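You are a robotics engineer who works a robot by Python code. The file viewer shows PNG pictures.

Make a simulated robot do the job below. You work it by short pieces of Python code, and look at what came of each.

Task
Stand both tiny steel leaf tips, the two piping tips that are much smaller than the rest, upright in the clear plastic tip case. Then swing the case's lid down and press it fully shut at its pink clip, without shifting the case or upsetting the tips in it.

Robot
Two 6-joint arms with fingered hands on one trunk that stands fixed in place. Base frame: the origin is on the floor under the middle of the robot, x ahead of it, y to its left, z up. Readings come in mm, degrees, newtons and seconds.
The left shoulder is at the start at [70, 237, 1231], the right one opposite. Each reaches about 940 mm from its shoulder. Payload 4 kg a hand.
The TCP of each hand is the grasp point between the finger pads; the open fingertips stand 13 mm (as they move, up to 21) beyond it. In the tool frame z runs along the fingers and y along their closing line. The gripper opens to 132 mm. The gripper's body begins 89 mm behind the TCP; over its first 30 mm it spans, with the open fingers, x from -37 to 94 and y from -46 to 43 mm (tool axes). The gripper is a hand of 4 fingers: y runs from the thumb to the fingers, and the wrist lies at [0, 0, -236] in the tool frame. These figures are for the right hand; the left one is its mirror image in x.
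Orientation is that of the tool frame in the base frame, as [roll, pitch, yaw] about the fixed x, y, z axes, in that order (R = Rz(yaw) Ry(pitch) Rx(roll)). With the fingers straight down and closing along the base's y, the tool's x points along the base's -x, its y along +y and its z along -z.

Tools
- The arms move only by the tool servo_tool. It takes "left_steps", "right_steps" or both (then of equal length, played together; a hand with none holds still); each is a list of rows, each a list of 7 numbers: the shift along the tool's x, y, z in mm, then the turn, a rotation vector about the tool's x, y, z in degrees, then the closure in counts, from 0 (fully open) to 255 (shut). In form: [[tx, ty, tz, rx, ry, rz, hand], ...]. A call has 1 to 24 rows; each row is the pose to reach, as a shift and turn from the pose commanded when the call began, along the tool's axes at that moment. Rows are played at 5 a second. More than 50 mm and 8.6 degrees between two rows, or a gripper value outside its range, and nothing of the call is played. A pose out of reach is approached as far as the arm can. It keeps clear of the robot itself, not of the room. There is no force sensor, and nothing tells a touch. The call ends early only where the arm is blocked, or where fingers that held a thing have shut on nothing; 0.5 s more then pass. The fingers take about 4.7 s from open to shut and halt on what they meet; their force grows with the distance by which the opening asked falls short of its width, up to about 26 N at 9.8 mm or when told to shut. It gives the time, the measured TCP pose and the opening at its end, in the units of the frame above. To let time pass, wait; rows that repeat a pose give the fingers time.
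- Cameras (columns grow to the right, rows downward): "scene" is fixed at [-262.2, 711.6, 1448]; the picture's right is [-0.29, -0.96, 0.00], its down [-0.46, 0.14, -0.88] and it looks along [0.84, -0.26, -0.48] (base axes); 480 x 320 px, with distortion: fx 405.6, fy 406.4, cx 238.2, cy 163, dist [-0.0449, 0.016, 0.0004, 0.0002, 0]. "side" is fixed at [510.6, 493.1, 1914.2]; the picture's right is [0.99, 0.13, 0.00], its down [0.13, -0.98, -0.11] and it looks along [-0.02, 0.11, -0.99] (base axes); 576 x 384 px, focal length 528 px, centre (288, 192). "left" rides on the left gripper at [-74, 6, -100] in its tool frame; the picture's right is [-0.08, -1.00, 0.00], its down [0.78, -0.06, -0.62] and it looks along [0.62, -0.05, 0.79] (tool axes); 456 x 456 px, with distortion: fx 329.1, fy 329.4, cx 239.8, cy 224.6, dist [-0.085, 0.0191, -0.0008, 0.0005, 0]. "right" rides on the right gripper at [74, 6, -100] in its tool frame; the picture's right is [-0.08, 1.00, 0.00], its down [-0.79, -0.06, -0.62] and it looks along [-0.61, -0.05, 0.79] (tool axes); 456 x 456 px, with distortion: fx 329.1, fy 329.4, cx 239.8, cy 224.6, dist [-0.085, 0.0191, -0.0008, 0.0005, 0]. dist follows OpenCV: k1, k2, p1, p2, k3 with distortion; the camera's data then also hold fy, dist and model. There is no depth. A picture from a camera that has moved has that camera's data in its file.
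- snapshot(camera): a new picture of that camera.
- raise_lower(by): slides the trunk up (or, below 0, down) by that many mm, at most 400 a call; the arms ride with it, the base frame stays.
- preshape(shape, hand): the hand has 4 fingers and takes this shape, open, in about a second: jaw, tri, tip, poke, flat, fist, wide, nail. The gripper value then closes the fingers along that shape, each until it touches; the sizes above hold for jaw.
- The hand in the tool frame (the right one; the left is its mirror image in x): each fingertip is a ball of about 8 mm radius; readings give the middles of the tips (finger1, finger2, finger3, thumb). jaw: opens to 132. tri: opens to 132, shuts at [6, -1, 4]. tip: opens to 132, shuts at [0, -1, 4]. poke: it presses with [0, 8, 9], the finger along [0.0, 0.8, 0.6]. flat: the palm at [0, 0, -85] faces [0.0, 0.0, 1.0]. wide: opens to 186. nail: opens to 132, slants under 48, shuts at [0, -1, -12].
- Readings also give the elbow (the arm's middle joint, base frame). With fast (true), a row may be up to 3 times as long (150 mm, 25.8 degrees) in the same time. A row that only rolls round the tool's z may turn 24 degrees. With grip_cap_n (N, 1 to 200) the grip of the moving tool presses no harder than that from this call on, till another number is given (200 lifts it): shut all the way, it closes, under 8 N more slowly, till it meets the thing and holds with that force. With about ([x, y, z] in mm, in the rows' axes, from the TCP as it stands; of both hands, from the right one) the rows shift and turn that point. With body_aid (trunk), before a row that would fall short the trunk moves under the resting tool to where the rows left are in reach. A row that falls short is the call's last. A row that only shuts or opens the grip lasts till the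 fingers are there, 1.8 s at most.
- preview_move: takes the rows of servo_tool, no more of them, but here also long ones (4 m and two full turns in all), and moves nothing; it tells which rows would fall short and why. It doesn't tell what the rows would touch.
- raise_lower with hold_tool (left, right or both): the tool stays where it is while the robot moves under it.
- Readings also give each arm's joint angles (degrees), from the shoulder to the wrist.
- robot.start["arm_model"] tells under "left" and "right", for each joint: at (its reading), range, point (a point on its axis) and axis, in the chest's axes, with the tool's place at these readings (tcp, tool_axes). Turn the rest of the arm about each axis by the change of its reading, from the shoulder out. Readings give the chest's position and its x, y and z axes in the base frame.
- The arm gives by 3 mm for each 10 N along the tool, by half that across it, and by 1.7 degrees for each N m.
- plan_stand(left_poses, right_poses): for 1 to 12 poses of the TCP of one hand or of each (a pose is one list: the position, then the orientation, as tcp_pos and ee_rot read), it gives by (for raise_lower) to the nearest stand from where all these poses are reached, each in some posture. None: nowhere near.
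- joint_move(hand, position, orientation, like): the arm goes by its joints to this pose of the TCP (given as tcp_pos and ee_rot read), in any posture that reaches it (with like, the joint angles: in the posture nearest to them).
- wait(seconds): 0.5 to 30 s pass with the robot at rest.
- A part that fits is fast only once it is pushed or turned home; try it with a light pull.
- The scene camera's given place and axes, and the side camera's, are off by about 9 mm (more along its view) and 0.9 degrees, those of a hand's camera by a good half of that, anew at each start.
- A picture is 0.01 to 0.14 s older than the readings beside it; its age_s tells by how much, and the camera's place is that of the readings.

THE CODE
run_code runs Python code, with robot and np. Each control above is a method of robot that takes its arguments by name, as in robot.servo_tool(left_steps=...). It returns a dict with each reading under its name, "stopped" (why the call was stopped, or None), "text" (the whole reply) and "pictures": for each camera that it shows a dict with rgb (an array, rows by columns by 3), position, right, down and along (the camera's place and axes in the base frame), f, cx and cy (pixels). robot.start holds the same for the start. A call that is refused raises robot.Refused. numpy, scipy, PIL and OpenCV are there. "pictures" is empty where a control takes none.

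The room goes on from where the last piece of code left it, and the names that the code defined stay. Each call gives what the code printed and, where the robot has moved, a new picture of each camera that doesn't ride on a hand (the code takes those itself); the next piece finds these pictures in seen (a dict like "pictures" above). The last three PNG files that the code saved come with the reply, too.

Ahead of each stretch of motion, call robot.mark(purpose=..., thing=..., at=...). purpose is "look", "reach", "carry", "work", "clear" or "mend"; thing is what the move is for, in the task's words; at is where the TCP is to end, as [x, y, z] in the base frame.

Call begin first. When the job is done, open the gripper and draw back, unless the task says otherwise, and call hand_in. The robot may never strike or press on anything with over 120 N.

Request:
begin()

```text
The code runs in /workdir/runs/start0.
clock: 0.0
left_tcp_pos: [376.6, 409.9, 1120.9]
left_ee_rot: [179.9, 0.1, 180.0]
left_grip_width: 132.0
left_shape: jaw
left_fingertips: [[-21.7, 74.3, 5.7], [0.1, 73.5, 5.3], [23.7, 75.1, 4.8], [0.4, -75.3, 4.2]]
left_joint angles: [12.3, 108.9, 0.0, 126.2, -67.6, 89.2, -56.0]
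left_elbow: [75.1, 574.3, 1353.9]
right_tcp_pos: [689.4, 21.9, 1202.2]
right_ee_rot: [-180.0, 0.0, -180.0]
right_grip_width: 131.8
right_shape: jaw
right_fingertips: [[23.2, 74.2, 5.3], [-0.4, 73.4, 5.8], [-22.9, 74.3, 5.2], [0.3, -75.0, 4.3]]
right_joint angles: [106.8, -21.6, 0.0, 3.2, 6.5, -108.8, -67.2]
right_elbow: [379.4, -105.3, 1355.1]
trunk travel left (down, up): [-713.0, 227.0]
chest position: [0.3, 0.5, 1230.2]
chest axes: [[1.0, 0.0, -0.0003], [0.0, 1.0, -0.0002], [0.0003, 0.0002, 1.0]]
at 0 s; pictures: scene, side
```

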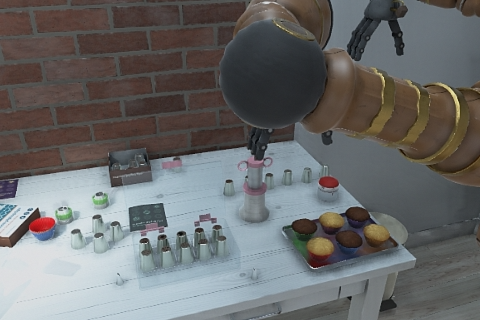

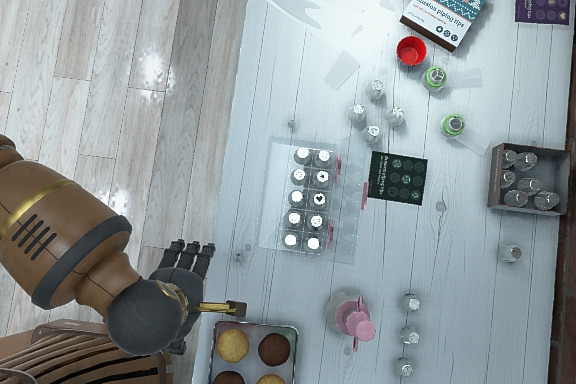

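```python
from PIL import Image
import cv2
print(robot.start.keys())
print(robot.start['arm_model'])
for k,v in robot.start['pictures'].items():
    print(k,{a:(b if a!='rgb' else b.shape) for a,b in v.items()})
P=robot.start['pictures']
def crop(p,box,s,name):
    im=Image.fromarray(p['rgb'] if isinstance(p,dict) else p).crop(box); im=im.resize((int(im.width*s),int(im.height*s)),Image.BICUBIC); im.save(name)
crop(P['side'],(200,90,440,300),5,'a.png')
crop(P['scene'],(80,170,300,310),6,'b.png')
crop(P['scene'],(0,0,480,320),3,'c.png')
```

```text
dict_keys(['stopped', 'text', 'clock', 'left_tcp_pos', 'left_ee_rot', 'left_grip_width', 'left_shape', 'left_fingertips', 'left_joint angles', 'left_elbow', 'right_tcp_pos', 'right_ee_rot', 'right_grip_width', 'right_shape', 'right_fingertips', 'right_joint angles', 'right_elbow', 'trunk travel left (down, up)', 'chest position', 'chest axes', 'pictures', 'arm_model'])
{'left': {'at': [12.34, 108.9, 0.0, 126.19, -67.55, 89.18, -56.04], 'range': [[-66.0, 170.0], [-23.0, 147.0], [0.0, 0.0], [2.0, 144.0], [-164.0, 164.0], [-115.0, 115.0], [-172.0, 172.0]], 'point': [[69.6, 163.6, 0.3], [69.6, 236.5, 0.3], [62.2, 338.2, 34.4], [75.3, 575.6, 120.5], [182.2, 538.4, 130.9], [374.9, 408.6, 127.6], [374.9, 408.6, 72.6]], 'axis': [[0.0, -1.0, -0.0002], [0.9768, 0.0, 0.2141], [0.0, 0.0, 0.0], [0.2025, 0.3241, -0.9241], [-0.8293, 0.5586, 0.0142], [0.5586, 0.8294, 0.0002], [-0.0002, -0.0001, 1.0]], 'slides': [False, False, False, False, False, False, False], 'tcp': [374.9, 408.7, -108.8], 'tool_axes': [[-1.0, 0.0001, -0.0002], [0.0001, 1.0, 0.0001], [0.0002, 0.0001, -1.0]]}, 'right': {'at': [106.84, -21.58, 0.0, 3.23, 6.47, -108.84, -67.17], 'range': [[-66.0, 170.0], [-23.0, 147.0], [0.0, 0.0], [2.0, 144.0], [-164.0, 164.0], [-115.0, 115.0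], [-172.0, 172.0]], 'point': [[69.6, -164.0, 0.3], [69.6, -236.9, 0.2], [165.3, -197.4, 29.2], [379.5, -105.1, 126.8], [485.4, -64.3, 132.8], [688.0, 21.0, 207.8], [688.1, 21.0, 152.8]], 'axis': [[0.0, -1.0, -0.0002], [0.29, 0.0002, -0.957], [0.0, 0.0, 0.0], [0.3521, -0.9299, 0.1065], [0.8722, 0.3672, 0.3232], [0.3881, -0.9216, -0.0001], [0.0003, 0.0003, -1.0]], 'slides': [False, False, False, False, False, False, False], 'tcp': [688.1, 21.1, -28.5], 'tool_axes': [[-1.0, 0.0, -0.0003], [0.0, 1.0, 0.0003], [0.0003, 0.0003, -1.0]]}}
scene {'position': array([-262.2,  711.6, 1448. ]), 'right': array([-0.2909, -0.9567,  0.    ]), 'down': array([-0.4576,  0.1391, -0.8782]), 'along': array([ 0.8402, -0.2555, -0.4783]), 'f': 405.6, 'cx': 238.2, 'cy': 163.0, 'fy': 406.4, 'dist': array([-0.0449,  0.016 ,  0.0004,  0.0002,  0.    ]), 'model': 'radial', 'age_s': 0.032, 'rgb': (320, 480, 3)}
right {'position': array([ 615.2,   27. , 1300.2]), 'right': array([ 0.078 ,  0.997 , -0.0013]), 'down': array([ 0.7847, -0.0606,  0.6169]), 'along': array([ 0.6149, -0.0491, -0.787 ]), 'f': 329.1, 'cx': 239.8, 'cy': 224.6, 'fy': 329.4, 'dist': array([-0.085 ,  0.0191, -0.0008,  0.0005,  0.    ]), 'model': 'radial', 'age_s': 0.017, 'rgb': (456, 456, 3)}
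left {'position': array([ 449. ,  414.4, 1221.8]), 'right': array([ 0.075 , -0.9972,  0.001 ]), 'down': array([-0.7852, -0.0584,  0.6165]), 'along': array([-0.6146, -0.047 , -0.7874]), 'f': 329.1, 'cx': 239.8, 'cy': 224.6, 'fy': 329.4, 'dist': array([-0.085 ,  0.0191, -0.0008,  0.0005,  0.    ]), 'model': 'radial', 'age_s': 0.039, 'rgb': (456, 456, 3)}
side {'position': array([ 510.6,  493.1, 1914.2]), 'right': array([0.9912, 0.1322, 0.    ]), 'down': array([ 0.1313, -0.9847, -0.1144]), 'along': array([-0.0151,  0.1134, -0.9934]), 'f': 527.5, 'cx': 288.0, 'cy': 192.0, 'age_s': 0.038, 'rgb': (384, 576, 3)}
at 0 s; pictures: a.png, b.png, c.png
```

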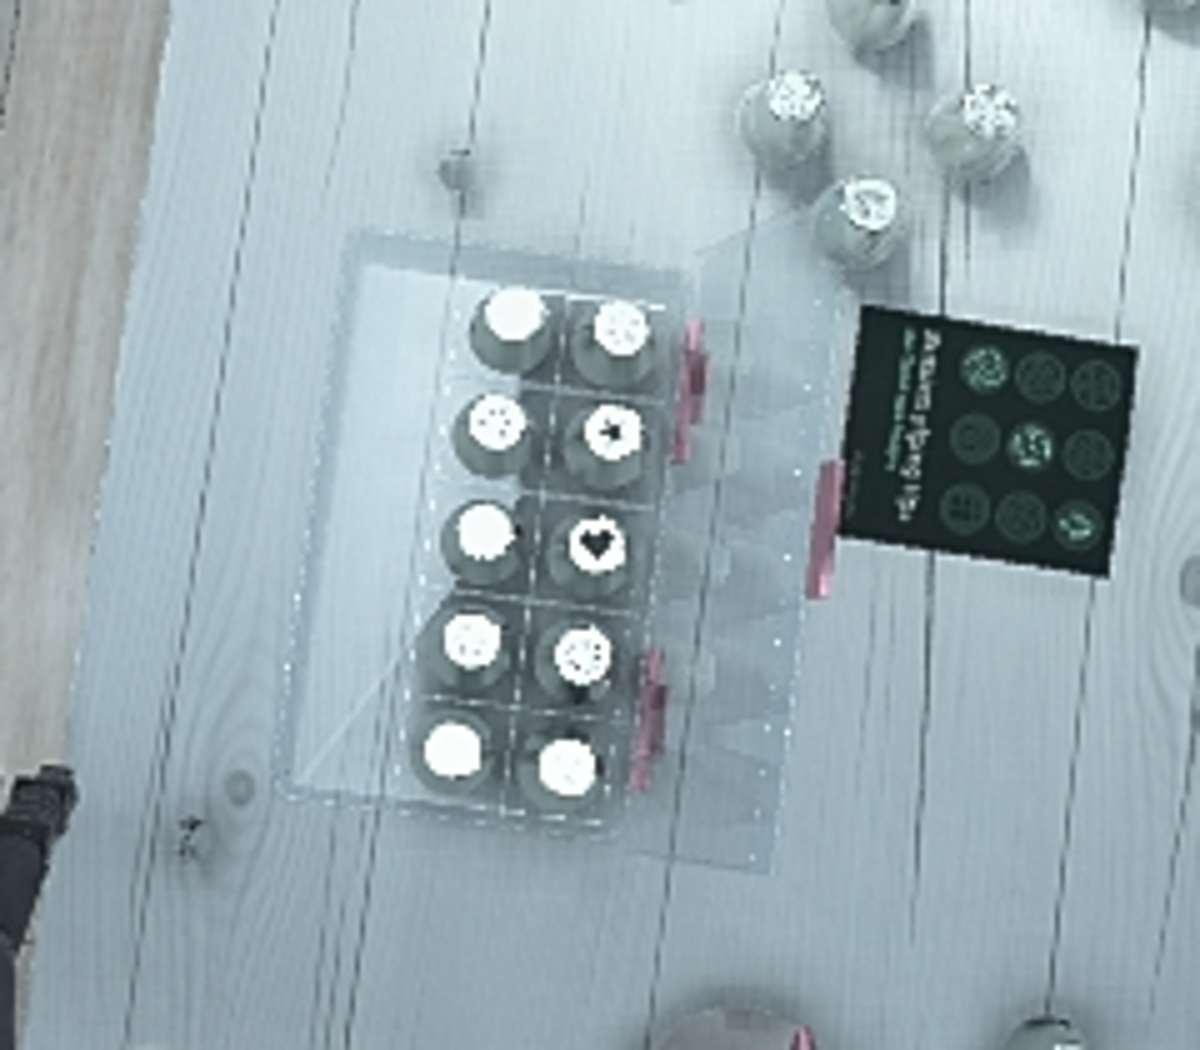

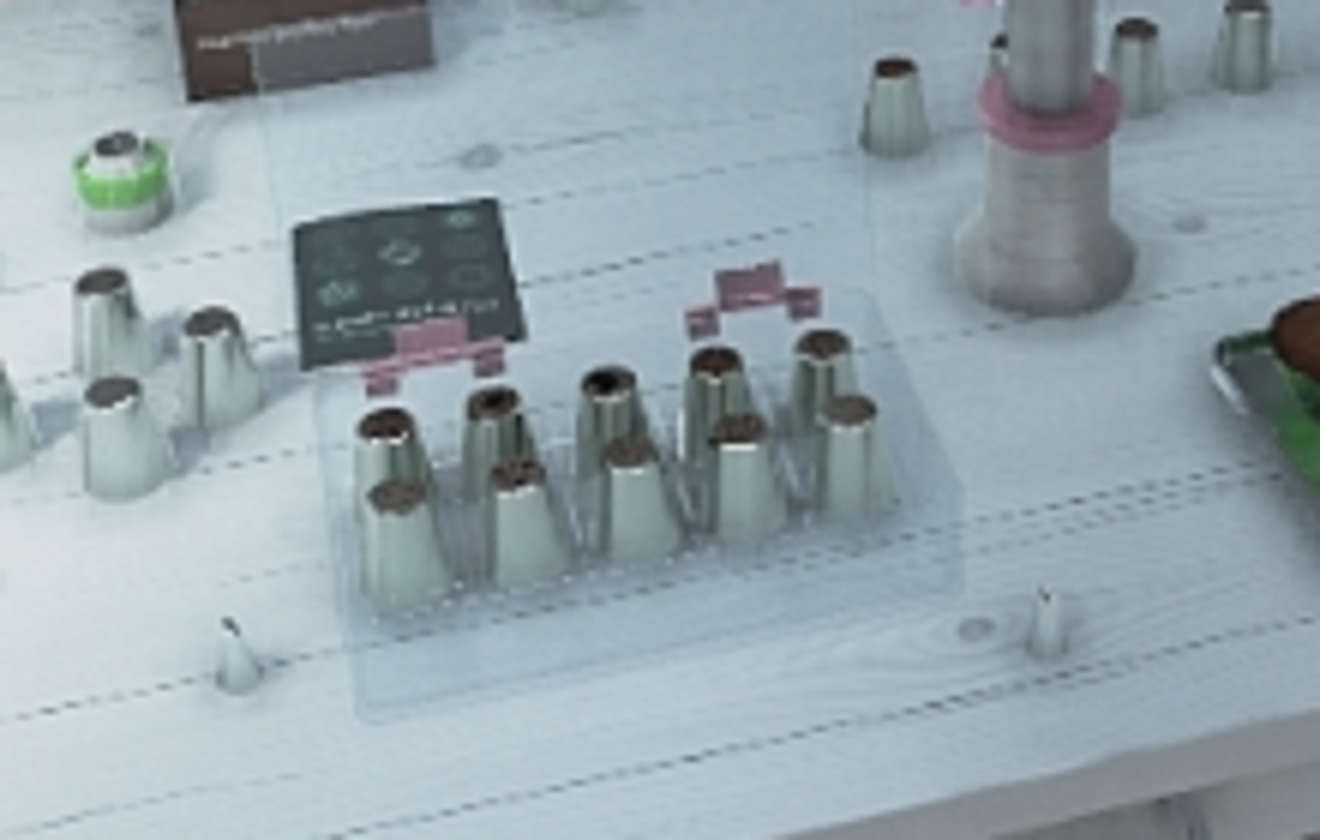

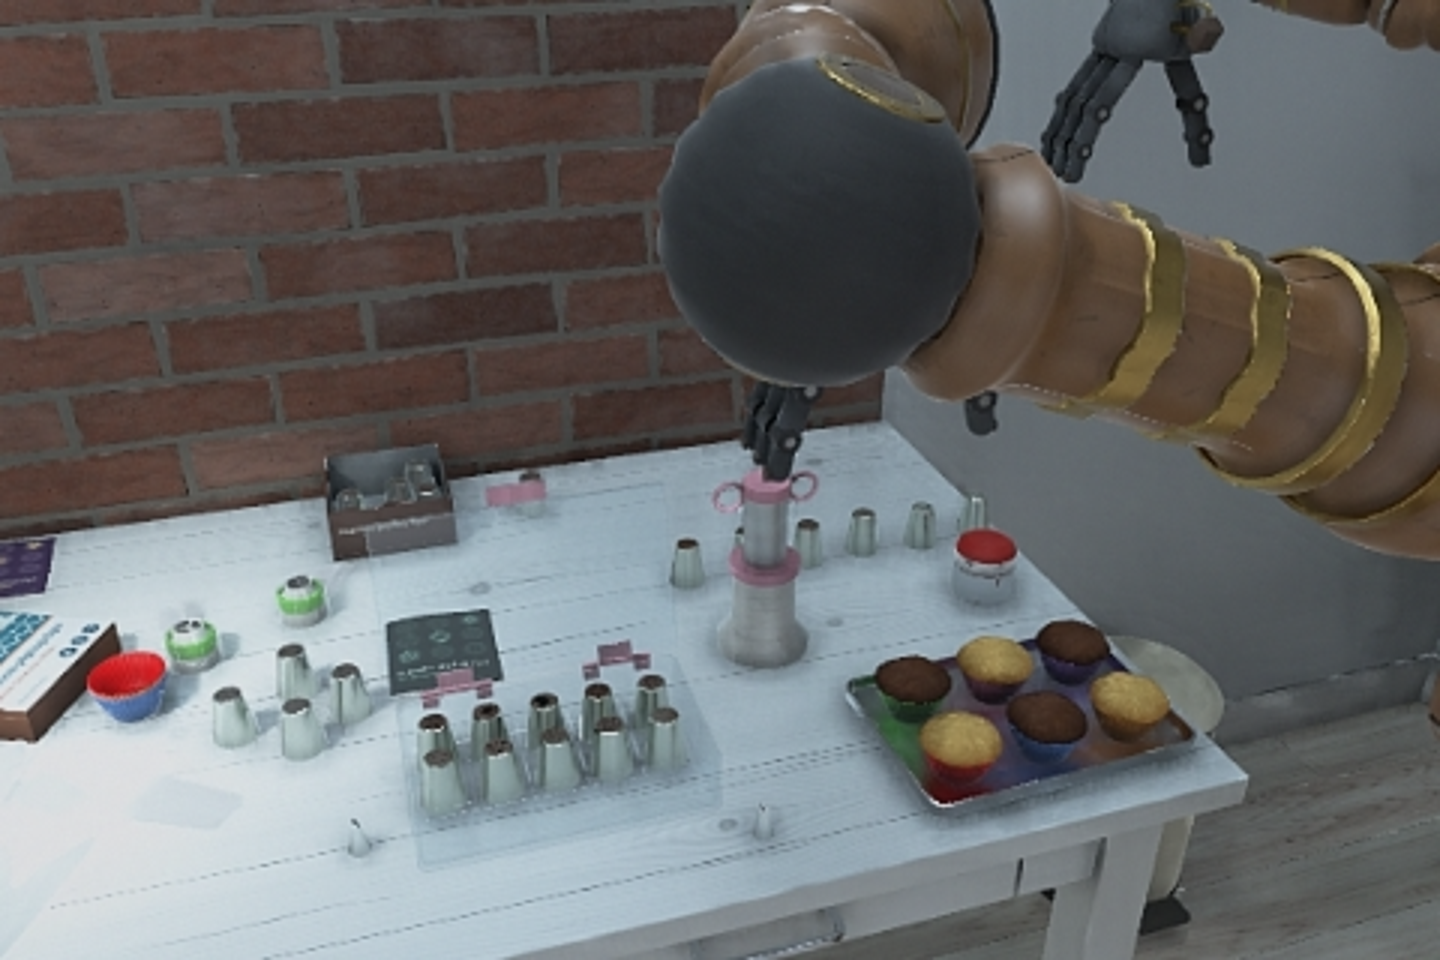

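```python
def K_(p): return np.array([[p['f'],0,p['cx']],[0,p.get('fy',p['f']),p['cy']],[0,0,1.]])
def ray(p,uv):
    d=p.get('dist',None)
    n=cv2.undistortPoints(np.array([[uv]],float),K_(p),np.array(d,float) if d is not None else None)[0,0]
    v=n[0]*np.array(p['right'])+n[1]*np.array(p['down'])+np.array(p['along'])
    return np.array(p['position'],float),v/np.linalg.norm(v)
def proj(p,X):
    X=np.atleast_2d(np.array(X,float))-p['position']
    R=np.array([p['right'],p['down'],p['along']])
    Xc=X@R.T
    d=p.get('dist',np.zeros(5))
    uv,_=cv2.projectPoints(Xc,np.zeros(3),np.zeros(3),K_(p),np.array(d,float))
    return uv[:,0]
def tri(*obs):
    A=np.zeros((3,3));b=np.zeros(3);rs=[]
    for p,uv in obs:
        o,v=ray(p,uv);M=np.eye(3)-np.outer(v,v);A+=M;b+=M@o;rs.append((o,v))
    X=np.linalg.solve(A,b)
    return X,[round(float(np.linalg.norm(np.cross(X-o,v))),1) for o,v in rs]
def onz(p,uv,z):
    o,v=ray(p,uv);return o+v*(z-o[2])/v[2]
np.set_printoptions(precision=1,suppress=True)
S=lambda x,y:(200+x/5-.5,90+y/5-.5)
C=lambda x,y:(80+x/6-.5,170+y/6-.5)
pts={'tipA base':(S(455,173),C(238,675)),'tipA top':(S(460,153),C(229,622)),'tipB base':(S(190,840),C(1047,645)),'tipB top':(S(191,823),C(1045,592)),
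'hinge1':(S(697,375),C(432,338)),'hinge2':(S(657,715),C(748,283)),'clip':(S(825,528),(516/3-.5,492/3-.5)),
'big f0':(S(514,314),C(396,496)),'big f4':(S(453,750),C(849,409)),'big b0':(S(621,327),C(384,424)),'big b4':(S(567,767),C(823,343)),
'card1':(S(862,305),C(301,370)),'card2':(S(1138,348),C(292,226)),'card3':(S(1108,577),C(497,198)),'card4':(S(838,537),C(526,338)),
'case FL':(S(350,230),C(362,722)),'case FR':(S(280,795),C(962,592))}
for k,(a,b) in pts.items(): print(k,*tri((P['side'],a),(P['scene'],b)))
crop(P['left'],(0,0,456,456),2,'a.png');crop(P['right'],(0,0,456,456),2,'b.png')
```

```text
tipA base [478.2 776.5 758.4] [1.0, 1.0]
tipA top [479.8 777.5 785. ] [2.5, 2.5]
tipB base [403.4 469.3 758. ] [1.0, 1.0]
tipB top [404.4 473.9 786. ] [2.4, 2.4]
hinge1 [591.6 686.  818.4] [4.1, 4.1]
hinge2 [593.3 545.6 815.9] [0.7, 0.7]
clip [634.1 613.6 964.1] [0.7, 0.7]
big f0 [512.5 707.6 802.8] [1.1, 1.1]
big f4 [511.3 521.  803.8] [0.0, 0.0]
big b0 [558.6 708.  803. ] [1.2, 1.2]
big b4 [559.7 520.1 802.2] [0.2, 0.2]
card1 [665.7 740.6 757.8] [1.4, 1.4]
card2 [790.4 737.9 753.7] [1.9, 1.9]
card3 [788.4 635.2 751.6] [1.1, 1.1]
card4 [668.  637.5 751.6] [0.7, 0.7]
case FL [434.8 737.5 765.5] [6.4, 6.4]
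case FR [439.5 493.5 759.9] [0.6, 0.6]
at 0 s; pictures: a.png, b.png
```

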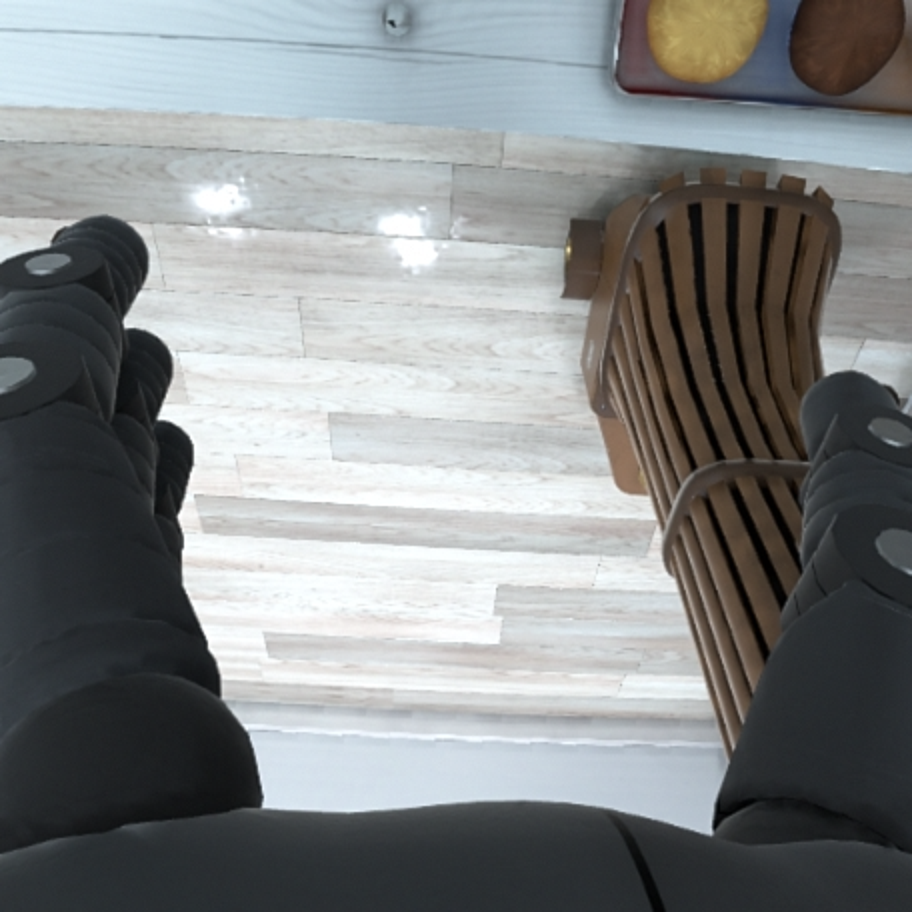

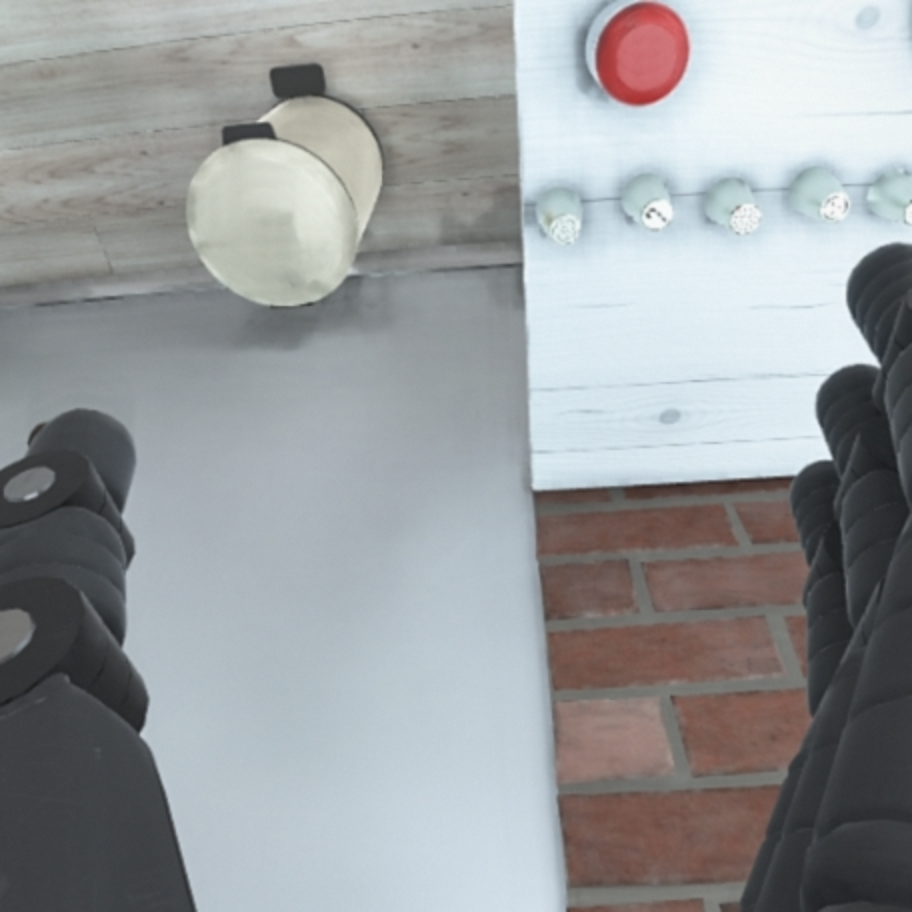

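```python
def avg(cam,n=6):
    ps=[robot.snapshot(camera=cam)['pictures'][cam] for i in range(n)]
    p=dict(ps[0]);p['rgb']=np.mean([q['rgb'].astype(float) for q in ps],0).round().astype(np.uint8);p['fl']=np.mean([q['rgb'].astype(float) for q in ps],0)
    return p
def enh(p,box,s,name,lo=None,hi=None):
    a=(p['fl'] if 'fl' in p else p['rgb'].astype(float))[box[1]:box[3],box[0]:box[2]]
    a=cv2.resize(a,None,fx=s,fy=s,interpolation=cv2.INTER_CUBIC)
    lo=np.percentile(a,8) if lo is None else lo;hi=np.percentile(a,99) if hi is None else hi
    Image.fromarray(np.clip((a-lo)/(hi-lo)*255,0,255).astype(np.uint8)).save(name)
sc0=avg('scene');sd0=avg('side')
enh(sc0,(105,150,275,300),7,'a.png',120,235)
enh(sd0,(225,110,385,280),6,'b.png',120,235)
print(robot.snapshot(camera='scene')['text'])
```

```text
taken
at 0 s; pictures: a.png, b.png
```

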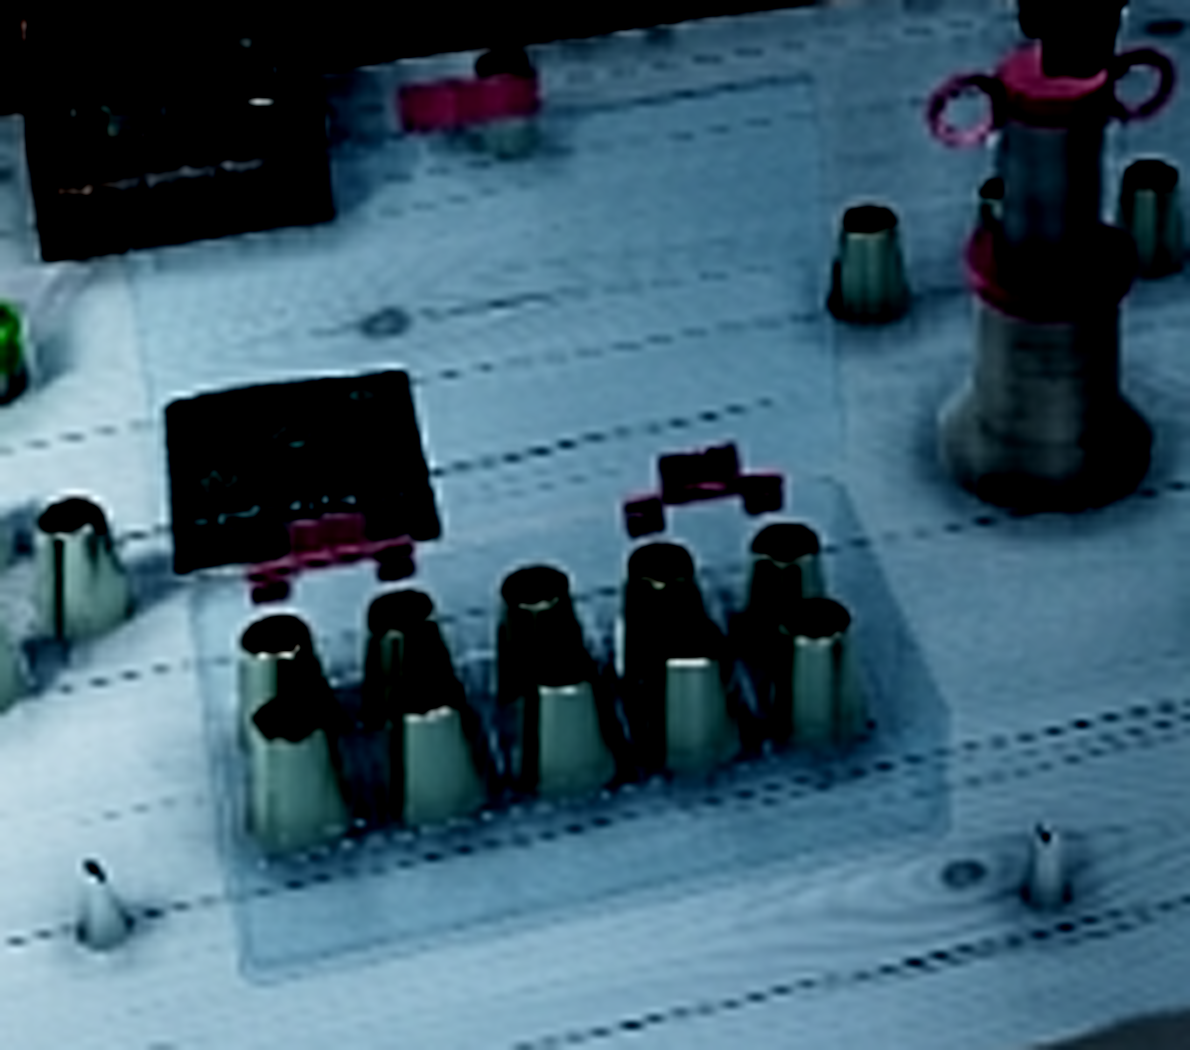

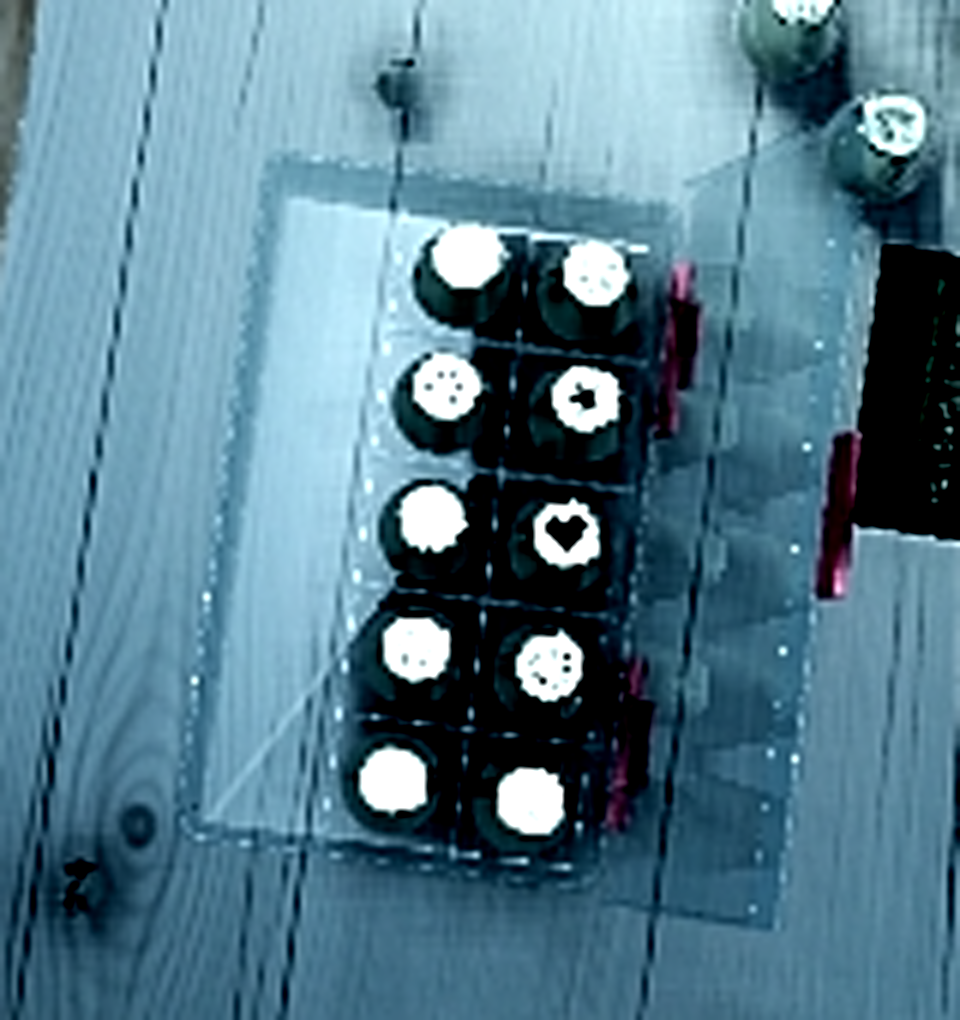

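```python
S=lambda x,y:(225+x/6-.5,110+y/6-.5)
C=lambda x,y:(105+x/7-.5,150+y/7-.5)
pts={'FR top':(S(180,832),C(950,705)),'BR top':(S(598,888),C(838,480)),'BL top':(S(680,205),C(186,590)),'FL bot':(S(283,195),C(247,982)),'FR bot':(S(200,822),C(948,832)),'lid R':(S(775,928),C(813,78))}
for k,(a,b) in pts.items(): print(k,*tri((P['side'],a),(P['scene'],b)))
print('FL top',onz(sd0,S(270,155),815))
for uv in [S(385,345),S(362,535),S(338,715),S(328,805)]: print('divider',onz(sd0,uv,768))
print(onz(sc0,C(300,850),768),onz(sc0,C(800,745),768))
for a in [[[478,776,770,180,0,180],[403,470,770,180,0,180],[463,615,770,180,0,180],[650,615,960,180,0,180]]]:
    print(robot.plan_stand(left_poses=a)['text'])
    for b in a: print(b,robot.plan_stand(left_poses=[b])['text'])
```

```text
FR top [440.5 493.1 814.9] [0.1, 0.1]
BR top [586.6 492.8 804.8] [0.5, 0.5]
BL top [585.3 735.3 808.7] [0.8, 0.8]
FL bot [442.  731.8 756.3] [0.1, 0.1]
FR bot [442.9 495.4 756.8] [2.5, 2.5]
lid R [630.6 487.9 954.3] [0.6, 0.6]
FL top [438.9 733.5 815. ]
divider [487.3 679.  768. ]
divider [488.3 608.5 768. ]
divider [488.3 542.5 768. ]
divider [489.1 509.9 768. ]
[485.4 708.8 768. ] [487.6 533.8 768. ]
by: None
[478, 776, 770, 180, 0, 180] by: None
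[403, 470, 770, 180, 0, 180] by: 0.0
[463, 615, 770, 180, 0, 180] by: -100.0
[650, 615, 960, 180, 0, 180] by: None
at 0 s; pictures: scene, side
```

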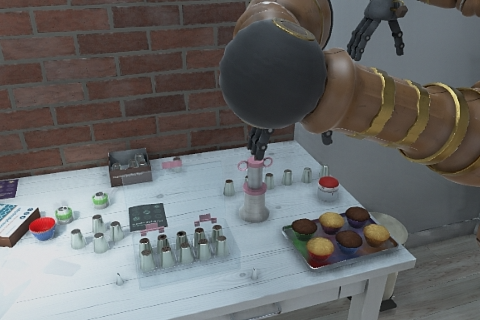

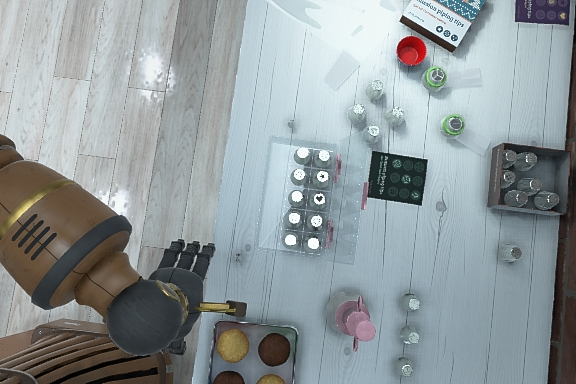

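```python
from scipy.spatial.transform import Rotation as Rot
from scipy.optimize import least_squares
AM=robot.start['arm_model']['left']
q0=np.array(AM['at']);PT=np.array(AM['point']);AX=np.array(AM['axis']);RG=np.array(AM['range'])
def fk(q,cz=1230.2):
    R=np.eye(3);t=np.zeros(3);pts=[]
    for i in range(7):
        pts.append(R@PT[i]+t)
        if np.linalg.norm(AX[i])<.5: continue
        Ri=Rot.from_rotvec(AX[i]/np.linalg.norm(AX[i])*np.radians(q[i]-q0[i])).as_matrix()
        t=R@(PT[i]-Ri@PT[i])+t;R=R@Ri
    o=np.array([0.3,0.5,cz])
    return R@np.array(AM['tcp'])+t+o,R@np.array(AM['tool_axes']).T,np.array(pts)+o
idx=[0,1,3,4,5,6]
def ik(p,R,cz,qi=q0):
    def f(x):
        q=np.zeros(7);q[idx]=x;pp,RR,_=fk(q,cz)
        return np.r_[pp-p,300*Rot.from_matrix(RR@R.T).as_rotvec()]
    s=least_squares(f,np.clip(np.array(qi)[idx],RG[idx,0]+.1,RG[idx,1]-.1),bounds=(RG[idx,0],RG[idx,1]))
    q=np.zeros(7);q[idx]=s.x
    return q,round(float(np.linalg.norm(s.fun)),1)
def E(r): return Rot.from_euler('xyz',r,degrees=True).as_matrix()
R0=E([180,0,180])
def ori(yaw=0,pitch=0,roll=0):
    # yaw about base z from the start attitude; pitch>0: fingers point toward +x (before yaw); roll>0: toward +y
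    return Rot.from_euler('z',yaw,degrees=True).as_matrix()@Rot.from_euler('x',roll,degrees=True).as_matrix()@Rot.from_euler('y',-pitch,degrees=True).as_matrix()@R0
def eul(R): return Rot.from_matrix(R).as_euler('xyz',degrees=True)
for cz in [1130,1080,1030]:
  for p in [(403,470,775),(465,560,778),(465,680,778),(478,776,775),(478,776,860)]:
    for o in [(0,0,0),(15,10,0)]:
        q,e=ik(np.array(p,float),ori(*o),cz);print(cz,p,o,q,e,fk(q,cz)[2][3])
for o in [(0,0,0),(15,0,0),(15,5,0),(15,10,0),(0,10,0),(0,0,5),(0,15,0),(15,10,5)]:
    print(o,robot.plan_stand(left_poses=[[478,776,775]+list(eul(ori(*o)))])['text'])
```

```text
1130 (403, 470, 775) (0, 0, 0) [ -13.6   80.8    0.   116.1 -104.2   81.9  -63.9] 0.0 [  86.9  590.9 1067.4]
1130 (403, 470, 775) (15, 10, 0) [ -22.    90.     0.   120.9 -109.6   67.1  -39.2] 20.9 [  98.9  595.5 1118.7]
1130 (465, 560, 778) (0, 0, 0) [   8.3   62.     0.    94.  -117.4  100.2  -86.4] 0.0 [125.1 553.5 968.3]
1130 (465, 560, 778) (15, 10, 0) [ -11.    80.9    0.   102.3 -106.    72.4  -61.6] 0.0 [  89.9  591.  1069. ]
1130 (465, 680, 778) (0, 0, 0) [  16.6   63.1    0.    71.5 -120.4   97.7 -106.6] 0.0 [146.2 556.8 984.2]
1130 (465, 680, 778) (15, 10, 0) [  -4.7   78.2    0.    81.2 -102.    73.6  -83.4] 0.0 [  95.1  588.  1055.1]
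1130 (478, 776, 775) (0, 0, 0) [  45.3   55.2    0.    35.1 -144.6   94.7 -132.4] 0.0 [ 237.3  531.5 1009. ]
1130 (478, 776, 775) (15, 10, 0) [  24.8   63.3    0.    52.5 -122.4   85.3 -108.1] 0.0 [165.8 557.2 997.2]
1130 (478, 776, 860) (0, 0, 0) [ -59.9  121.9    0.    41.5  -27.3   68.  -133.3] 0.0 [ 249.6  541.2 1198.5]
1130 (478, 776, 860) (15, 10, 0) [  29.9   67.7    0.    57.  -121.5   94.2 -105.9] 0.0 [ 164.7  568.7 1028.2]
1080 (403, 470, 775) (0, 0, 0) [-11.6  90.    0.  117.4 -95.3  80.6 -62.2] 7.6 [ 100.5  595.5 1074.1]
1080 (403, 470, 775) (15, 10, 0) [ -13.1   90.     0.   122.1 -104.4   76.   -40.4] 31.8 [ 100.4  595.5 1073.3]
1080 (465, 560, 778) (0, 0, 0) [  11.4   66.1    0.    96.1 -112.6  103.8  -84.2] 0.0 [129.2 564.9 944.5]
1080 (465, 560, 778) (15, 10, 0) [-10.9  90.    0.  103.2 -97.4  71.5 -60.3] 7.1 [ 100.6  595.5 1074.5]
1080 (465, 680, 778) (0, 0, 0) [  19.4   66.4    0.    73.9 -117.7  102.4 -105.1] 0.0 [147.  565.5 955.4]
1080 (465, 680, 778) (15, 10, 0) [-11.   90.    0.   82.6 -89.9  69.5 -82.1] 3.2 [ 100.6  595.5 1074.4]
1080 (478, 776, 775) (0, 0, 0) [  47.2   57.2    0.    39.9 -144.5  100.9 -131.1] 0.0 [233.6 538.5 971.8]
1080 (478, 776, 775) (15, 10, 0) [  26.8   66.4    0.    55.7 -121.1   90.3 -106.3] 0.0 [162.7 565.4 966.3]
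1080 (478, 776, 860) (0, 0, 0) [ -52.5  121.7    0.    41.9  -32.8   73.1 -131.4] 0.0 [ 238.4  541.8 1170.5]
1080 (478, 776, 860) (15, 10, 0) [ -33.1  111.8    0.    57.4  -51.3   63.5 -107.7] 0.0 [ 168.7  569.8 1174.9]
1030 (403, 470, 775) (0, 0, 0) [ -3.2  90.    0.  117.8 -91.4  88.6 -62.2] 12.3 [ 101.1  595.5 1028.6]
1030 (403, 470, 775) (15, 10, 0) [ -3.9  90.    0.  122.7 -99.2  84.4 -41.5] 37.0 [ 101.1  595.5 1028.3]
1030 (465, 560, 778) (0, 0, 0) [  16.5   68.4    0.    97.1 -109.5  109.1  -83. ] 0.0 [137.6 570.3 912.7]
1030 (465, 560, 778) (15, 10, 0) [ -3.   90.    0.  103.3 -95.4  79.7 -61.1] 11.9 [ 101.1  595.5 1028.8]
1030 (465, 680, 778) (0, 0, 0) [ -29.1  111.9    0.    74.9  -61.4   67.4 -105.1] 0.0 [ 162.3  569.5 1132. ]
1030 (465, 680, 778) (15, 10, 0) [ -3.   90.    0.   82.4 -90.8  78.  -82.4] 7.9 [ 101.1  595.5 1028.7]
1030 (478, 776, 775) (0, 0, 0) [ -57.4  121.8    0.    41.8  -29.3   69.5 -132.6] 0.0 [ 245.7  541.8 1105.7]
1030 (478, 776, 775) (15, 10, 0) [  31.7   68.1    0.    57.3 -122.1   96.  -105.9] 0.0 [166.8 569.5 932.9]
1030 (478, 776, 860) (0, 0, 0) [ -47.5  122.7    0.    40.   -35.4   78.8 -131.1] 0.0 [ 233.7  538.7 1138. ]
1030 (478, 776, 860) (15, 10, 0) [ -27.6  113.2    0.    56.2  -53.1   69.4 -107.3] 0.0 [ 162.9  566.5 1140.8]
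(0, 0, 0) by: None
(15, 0, 0) by: None
(15, 5, 0) by: -200.0
(15, 10, 0) by: -200.0
(0, 10, 0) by: -200.0
(0, 0, 5) by: -200.0
(0, 15, 0) by: -200.0
(15, 10, 5) by: -200.0
at 0 s; pictures: scene, side
```

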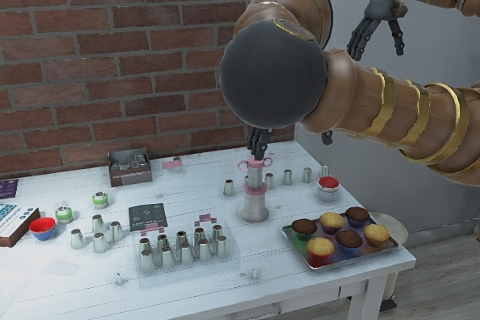

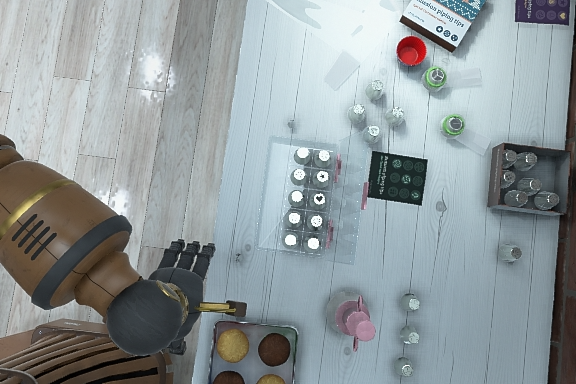

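```python
lj=avg('left',4); rj=robot.start
robot.mark(purpose='reach',thing='tiny steel leaf tip (near one)',at=[403,470,775])
r=robot.preshape(shape='tip',hand='left');print(r['text'])
l0=avg('left',4); r_l0=r
crop(l0,(0,0,456,456),2,'a.png')
s=avg('side',2);crop(s,(100,200,280,380),5,'b.png')
s=avg('scene',2);crop(s,(200,90,360,200),6,'c.png')
```

```text
clock: 0.9
left_tcp_pos: [376.6, 409.9, 1120.9]
left_ee_rot: [179.9, 0.1, 180.0]
left_grip_width: 132.1
left_shape: tip
left_fingertips: [[-22.9, 99.8, -9.5], [0.1, 73.5, 5.3], [22.3, 99.3, -10.0], [0.7, -76.1, 3.1]]
left_joint angles: [12.3, 108.9, 0.0, 126.2, -67.6, 89.2, -56.0]
left_elbow: [75.1, 574.3, 1353.9]
right_tcp_pos: [689.4, 21.8, 1202.2]
right_ee_rot: [-180.0, 0.0, -180.0]
right_grip_width: 131.8
right_shape: jaw
right_fingertips: [[23.2, 74.2, 5.3], [-0.4, 73.4, 5.8], [-22.9, 74.3, 5.2], [0.3, -75.0, 4.3]]
right_joint angles: [106.8, -21.6, 0.0, 3.2, 6.5, -108.8, -67.2]
right_elbow: [379.4, -105.3, 1355.1]
trunk travel left (down, up): [-713.0, 227.0]
chest position: [0.3, 0.5, 1230.2]
chest axes: [[1.0, 0.0, -0.0003], [0.0, 1.0, -0.0001], [0.0003, 0.0001, 1.0]]
at 1 s; pictures: scene, side, a.png, b.png, c.png
```

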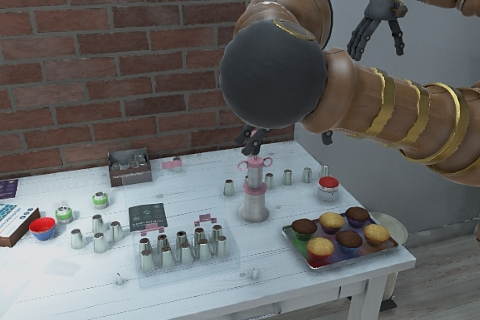

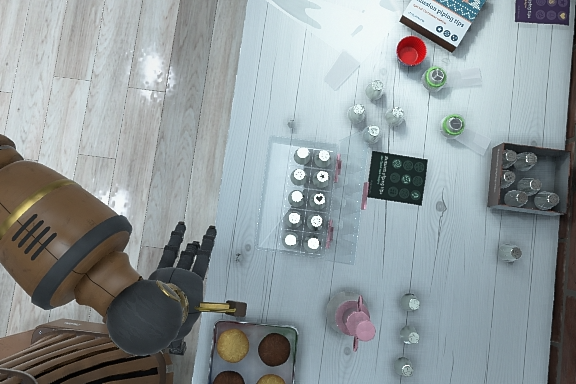

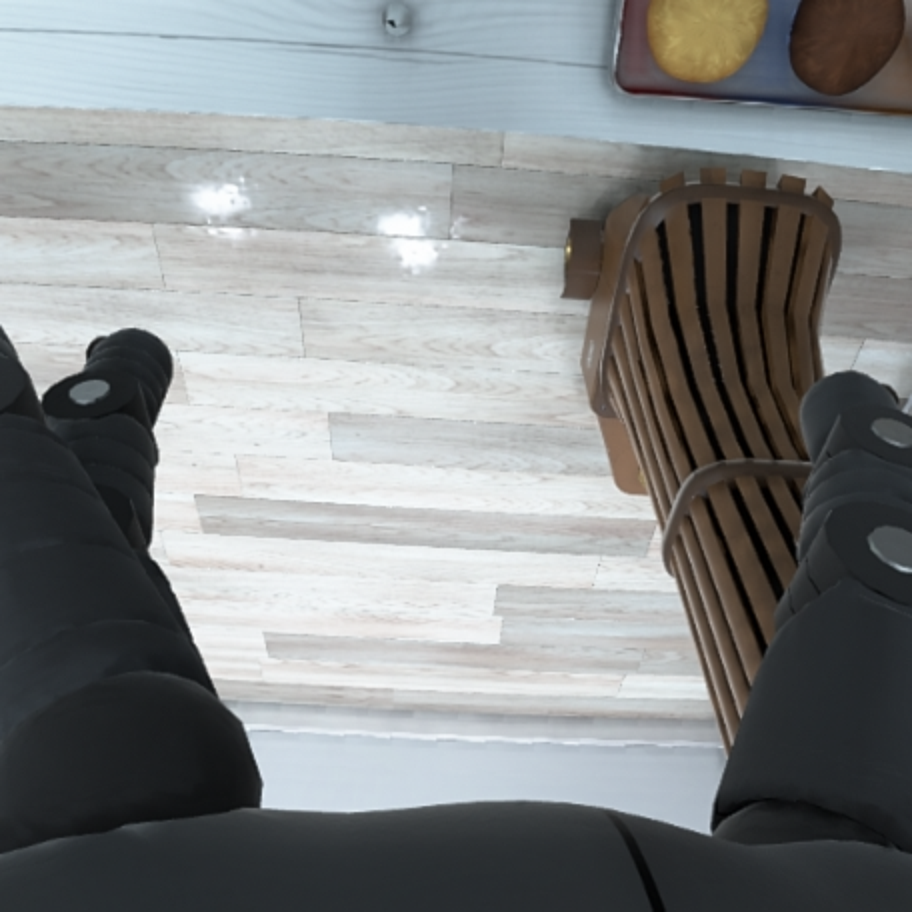

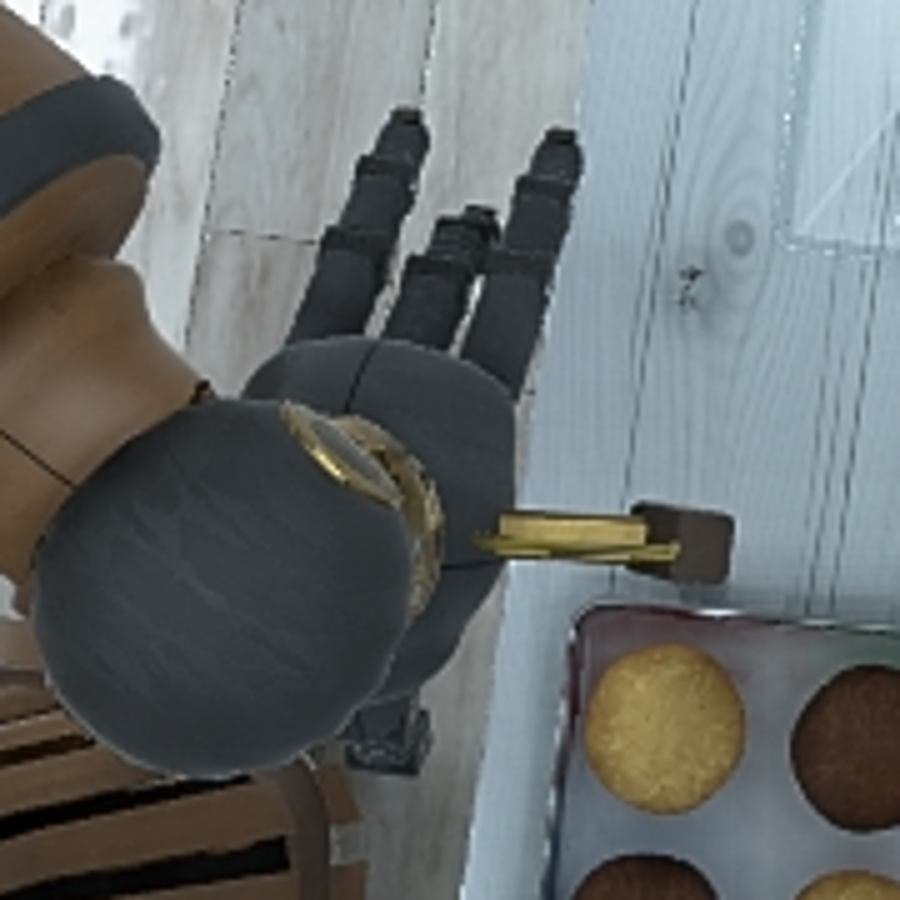

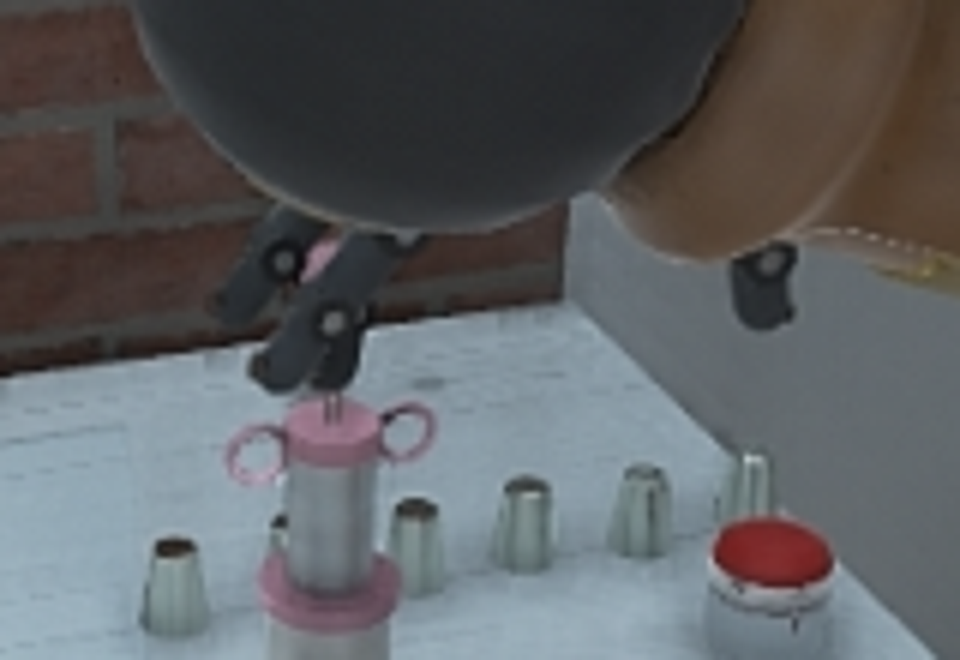

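```python
qb=np.array([-30,115,0,90,-60,70,-80.])
for cz in [1230,1160,1100,1040,1000]:
  for p,o in [((403,470,775),(15,0,0)),((403,470,850),(15,0,0)),((468,555,850),(15,0,0)),((468,555,778),(15,0,0)),((468,605,850),(15,0,0)),((468,605,778),(15,0,0)),((478,776,775),(75,0,0)),((478,776,850),(75,0,0)),((478,776,775),(75,4,0))]:
        q,e=ik(np.array(p,float),ori(*o),cz,qb);print(cz,p,o,q,e)
def rowto(p0,Ra,p,R,g):
    return list(Ra.T@(np.array(p,float)-p0))+list(np.degrees(Rot.from_matrix(Ra.T@R).as_rotvec()))+[g]
p0=np.array(r['left_tcp_pos']);Ra=E(r['left_ee_rot'])
print(robot.preview_move(left_steps=[rowto(p0,Ra,p,ori(*o),0) for p,o in [((403,470,850),(15,0,0)),((403,470,775),(15,0,0))]])['text'])
print(robot.preview_move(left_steps=[rowto(p0,Ra,p,ori(*o),0) for p,o in [((440,460,1000),(8,0,0)),((403,470,820),(15,0,0)),((403,470,775),(15,0,0)),((403,470,840),(15,0,0)),((468,555,840),(15,0,0)),((468,555,778),(15,0,0)),((478,776,775),(75,0,0))]])['text'])
```

```text
1230 (403, 470, 775) (15, 0, 0) [-56.8 124.3   0.  108.1 -85.8  27.  -40.5] 0.0
1230 (403, 470, 850) (15, 0, 0) [-35.4 108.    0.  114.6 -90.9  50.9 -44.4] 0.0
1230 (468, 555, 850) (15, 0, 0) [-47.9 122.    0.   92.5 -60.4  40.9 -71.8] 0.0
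1230 (468, 555, 778) (15, 0, 0) [-63.7 129.4   0.   86.4 -45.4  28.8 -80.9] 0.0
1230 (468, 605, 850) (15, 0, 0) [-49.5 119.6   0.   84.4 -55.1  43.6 -82.1] 0.0
1230 (468, 605, 778) (15, 0, 0) [-66.  126.8   0.   78.1 -37.3  32.5 -92.9] 0.3
1230 (478, 776, 775) (75, 0, 0) [-66.  117.    0.   60.4 -31.2  39.4 -52.8] 65.0
1230 (478, 776, 850) (75, 0, 0) [-66.  120.    0.   51.2 -25.9  51.4 -56.9] 27.5
1230 (478, 776, 775) (75, 4, 0) [-66.  117.4   0.   61.9 -35.6  36.1 -48.7] 57.0
1160 (403, 470, 775) (15, 0, 0) [-37.  109.3   0.  114.2 -90.4  48.9 -44.1] 0.0
1160 (403, 470, 850) (15, 0, 0) [-12.4  90.    0.  117.3 -95.7  79.8 -47.2] 6.8
1160 (468, 555, 850) (15, 0, 0) [-33.  115.9   0.   96.1 -67.8  54.6 -68.3] 0.0
1160 (468, 555, 778) (15, 0, 0) [-48.3 122.2   0.   92.4 -60.1  40.5 -71.9] 0.0
1160 (468, 605, 850) (15, 0, 0) [-34.  113.6   0.   88.  -65.1  56.9 -77.2] 0.0
1160 (468, 605, 778) (15, 0, 0) [-49.9 119.8   0.   84.2 -54.7  43.2 -82.4] 0.0
1160 (478, 776, 775) (75, 0, 0) [-66.  119.8   0.   51.9 -26.2  50.5 -56.6] 29.6
1160 (478, 776, 850) (75, 0, 0) [-66.  122.4   0.   41.1 -22.4  63.9 -60. ] 2.2
1160 (478, 776, 775) (75, 4, 0) [-66.  120.3   0.   53.3 -29.4  47.2 -53.7] 20.1
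1100 (403, 470, 775) (15, 0, 0) [-14.9  90.    0.  117.1 -96.8  77.3 -47.2] 4.2
1100 (403, 470, 850) (15, 0, 0) [ -2.4  90.    0.  117.8 -91.   89.4 -47.2] 12.5
1100 (468, 555, 850) (15, 0, 0) [-22.1 113.3   0.   97.3 -69.6  65.2 -67.6] 0.0
1100 (468, 555, 778) (15, 0, 0) [-35.4 116.8   0.   95.6 -67.   52.2 -68.7] 0.0
1100 (468, 605, 850) (15, 0, 0) [-22.8 111.    0.   89.3 -68.7  67.5 -75.8] 0.0
1100 (468, 605, 778) (15, 0, 0) [-36.5 114.5   0.   87.5 -63.9  54.6 -77.7] 0.0
1100 (478, 776, 775) (75, 0, 0) [-66.  121.9   0.   43.4 -23.1  61.2 -59.3] 6.7
1100 (478, 776, 850) (75, 0, 0) [-56.7 121.7   0.   41.8 -29.8  70.  -57.4] 0.0
1100 (478, 776, 775) (75, 4, 0) [-63.6 121.6   0.   47.  -28.5  56.9 -55.6] 0.0
1040 (403, 470, 775) (15, 0, 0) [ -4.9  90.    0.  117.7 -92.1  87.  -47.2] 11.8
1040 (403, 470, 850) (15, 0, 0) [  7.7  90.    0.  117.6 -86.3  98.1 -47.2] 10.4
1040 (468, 555, 850) (15, 0, 0) [-14.4 114.3   0.   96.8 -67.4  72.9 -68.5] 0.0
1040 (468, 555, 778) (15, 0, 0) [-24.1 113.6   0.   97.2 -69.6  63.2 -67.6] 0.0
1040 (468, 605, 850) (15, 0, 0) [-15.2 112.    0.   88.8 -67.7  75.3 -76.2] 0.0
1040 (468, 605, 778) (15, 0, 0) [-24.8 111.3   0.   89.1 -68.3  65.5 -75.9] 0.0
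1040 (478, 776, 775) (75, 0, 0) [-59.1 121.9   0.   41.6 -27.9  68.5 -58.1] 0.0
1040 (478, 776, 850) (75, 0, 0) [-49.2 122.2   0.   41.  -34.6  76.5 -56.1] 0.0
1040 (478, 776, 775) (75, 4, 0) [-52.1 119.9   0.   49.7 -38.3  63.  -51.6] 0.0
1000 (403, 470, 775) (15, 0, 0) [  1.8  90.    0.  117.8 -89.   93.1 -47.2] 12.5
1000 (403, 470, 850) (15, 0, 0) [ 14.4  90.    0.  117.1 -83.3 103.3 -47.1] 4.8
1000 (468, 555, 850) (15, 0, 0) [-11.1 116.8   0.   95.6 -64.3  76.5 -69.9] 0.0
1000 (468, 555, 778) (15, 0, 0) [-18.1 113.3   0.   97.3 -69.1  69.2 -67.9] 0.0
1000 (468, 605, 850) (15, 0, 0) [-12.1 114.5   0.   87.5 -65.   78.9 -77.3] 0.0
1000 (468, 605, 778) (15, 0, 0) [-18.8 111.    0.   89.3 -68.7  71.5 -75.7] 0.0
1000 (478, 776, 775) (75, 0, 0) [-53.2 121.7   0.   41.9 -32.3  72.6 -56.6] 0.0
1000 (478, 776, 850) (75, 0, 0) [-46.4 123.3   0.   38.5 -35.7  81.2 -56.4] 0.0
1000 (478, 776, 775) (75, 4, 0) [-46.1 119.7   0.   50.  -42.4  67.6 -50.3] 0.0
left hand would fall short: row 1, 2 (row 1: the arm can't take that pose from this posture; short by 244.0 mm and 14.0 degrees; another posture of the arm reaches the last pose; with body_aid the robot looks for a place from which the rows are in reach)
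left fingertips at the last pose, as now bent (base frame): [[397.0, 571.0, 786.0], [382.0, 540.0, 771.0], [353.0, 559.0, 786.0], [421.0, 395.0, 773.0]]
left hand would fall short: row 7 (row 7: joint 1 at its end (1 is at the shoulder); short by 160.0 mm and 43.0 degrees; the last pose is in reach with the trunk moved by -50.0 mm; with body_aid the robot looks for a place from which the rows are in reach)
left fingertips at the last pose, as now bent (base frame): [[385.0, 822.0, 785.0], [405.0, 793.0, 770.0], [374.0, 778.0, 785.0], [550.0, 755.0, 772.0]]
at 1 s; pictures: scene, side
```

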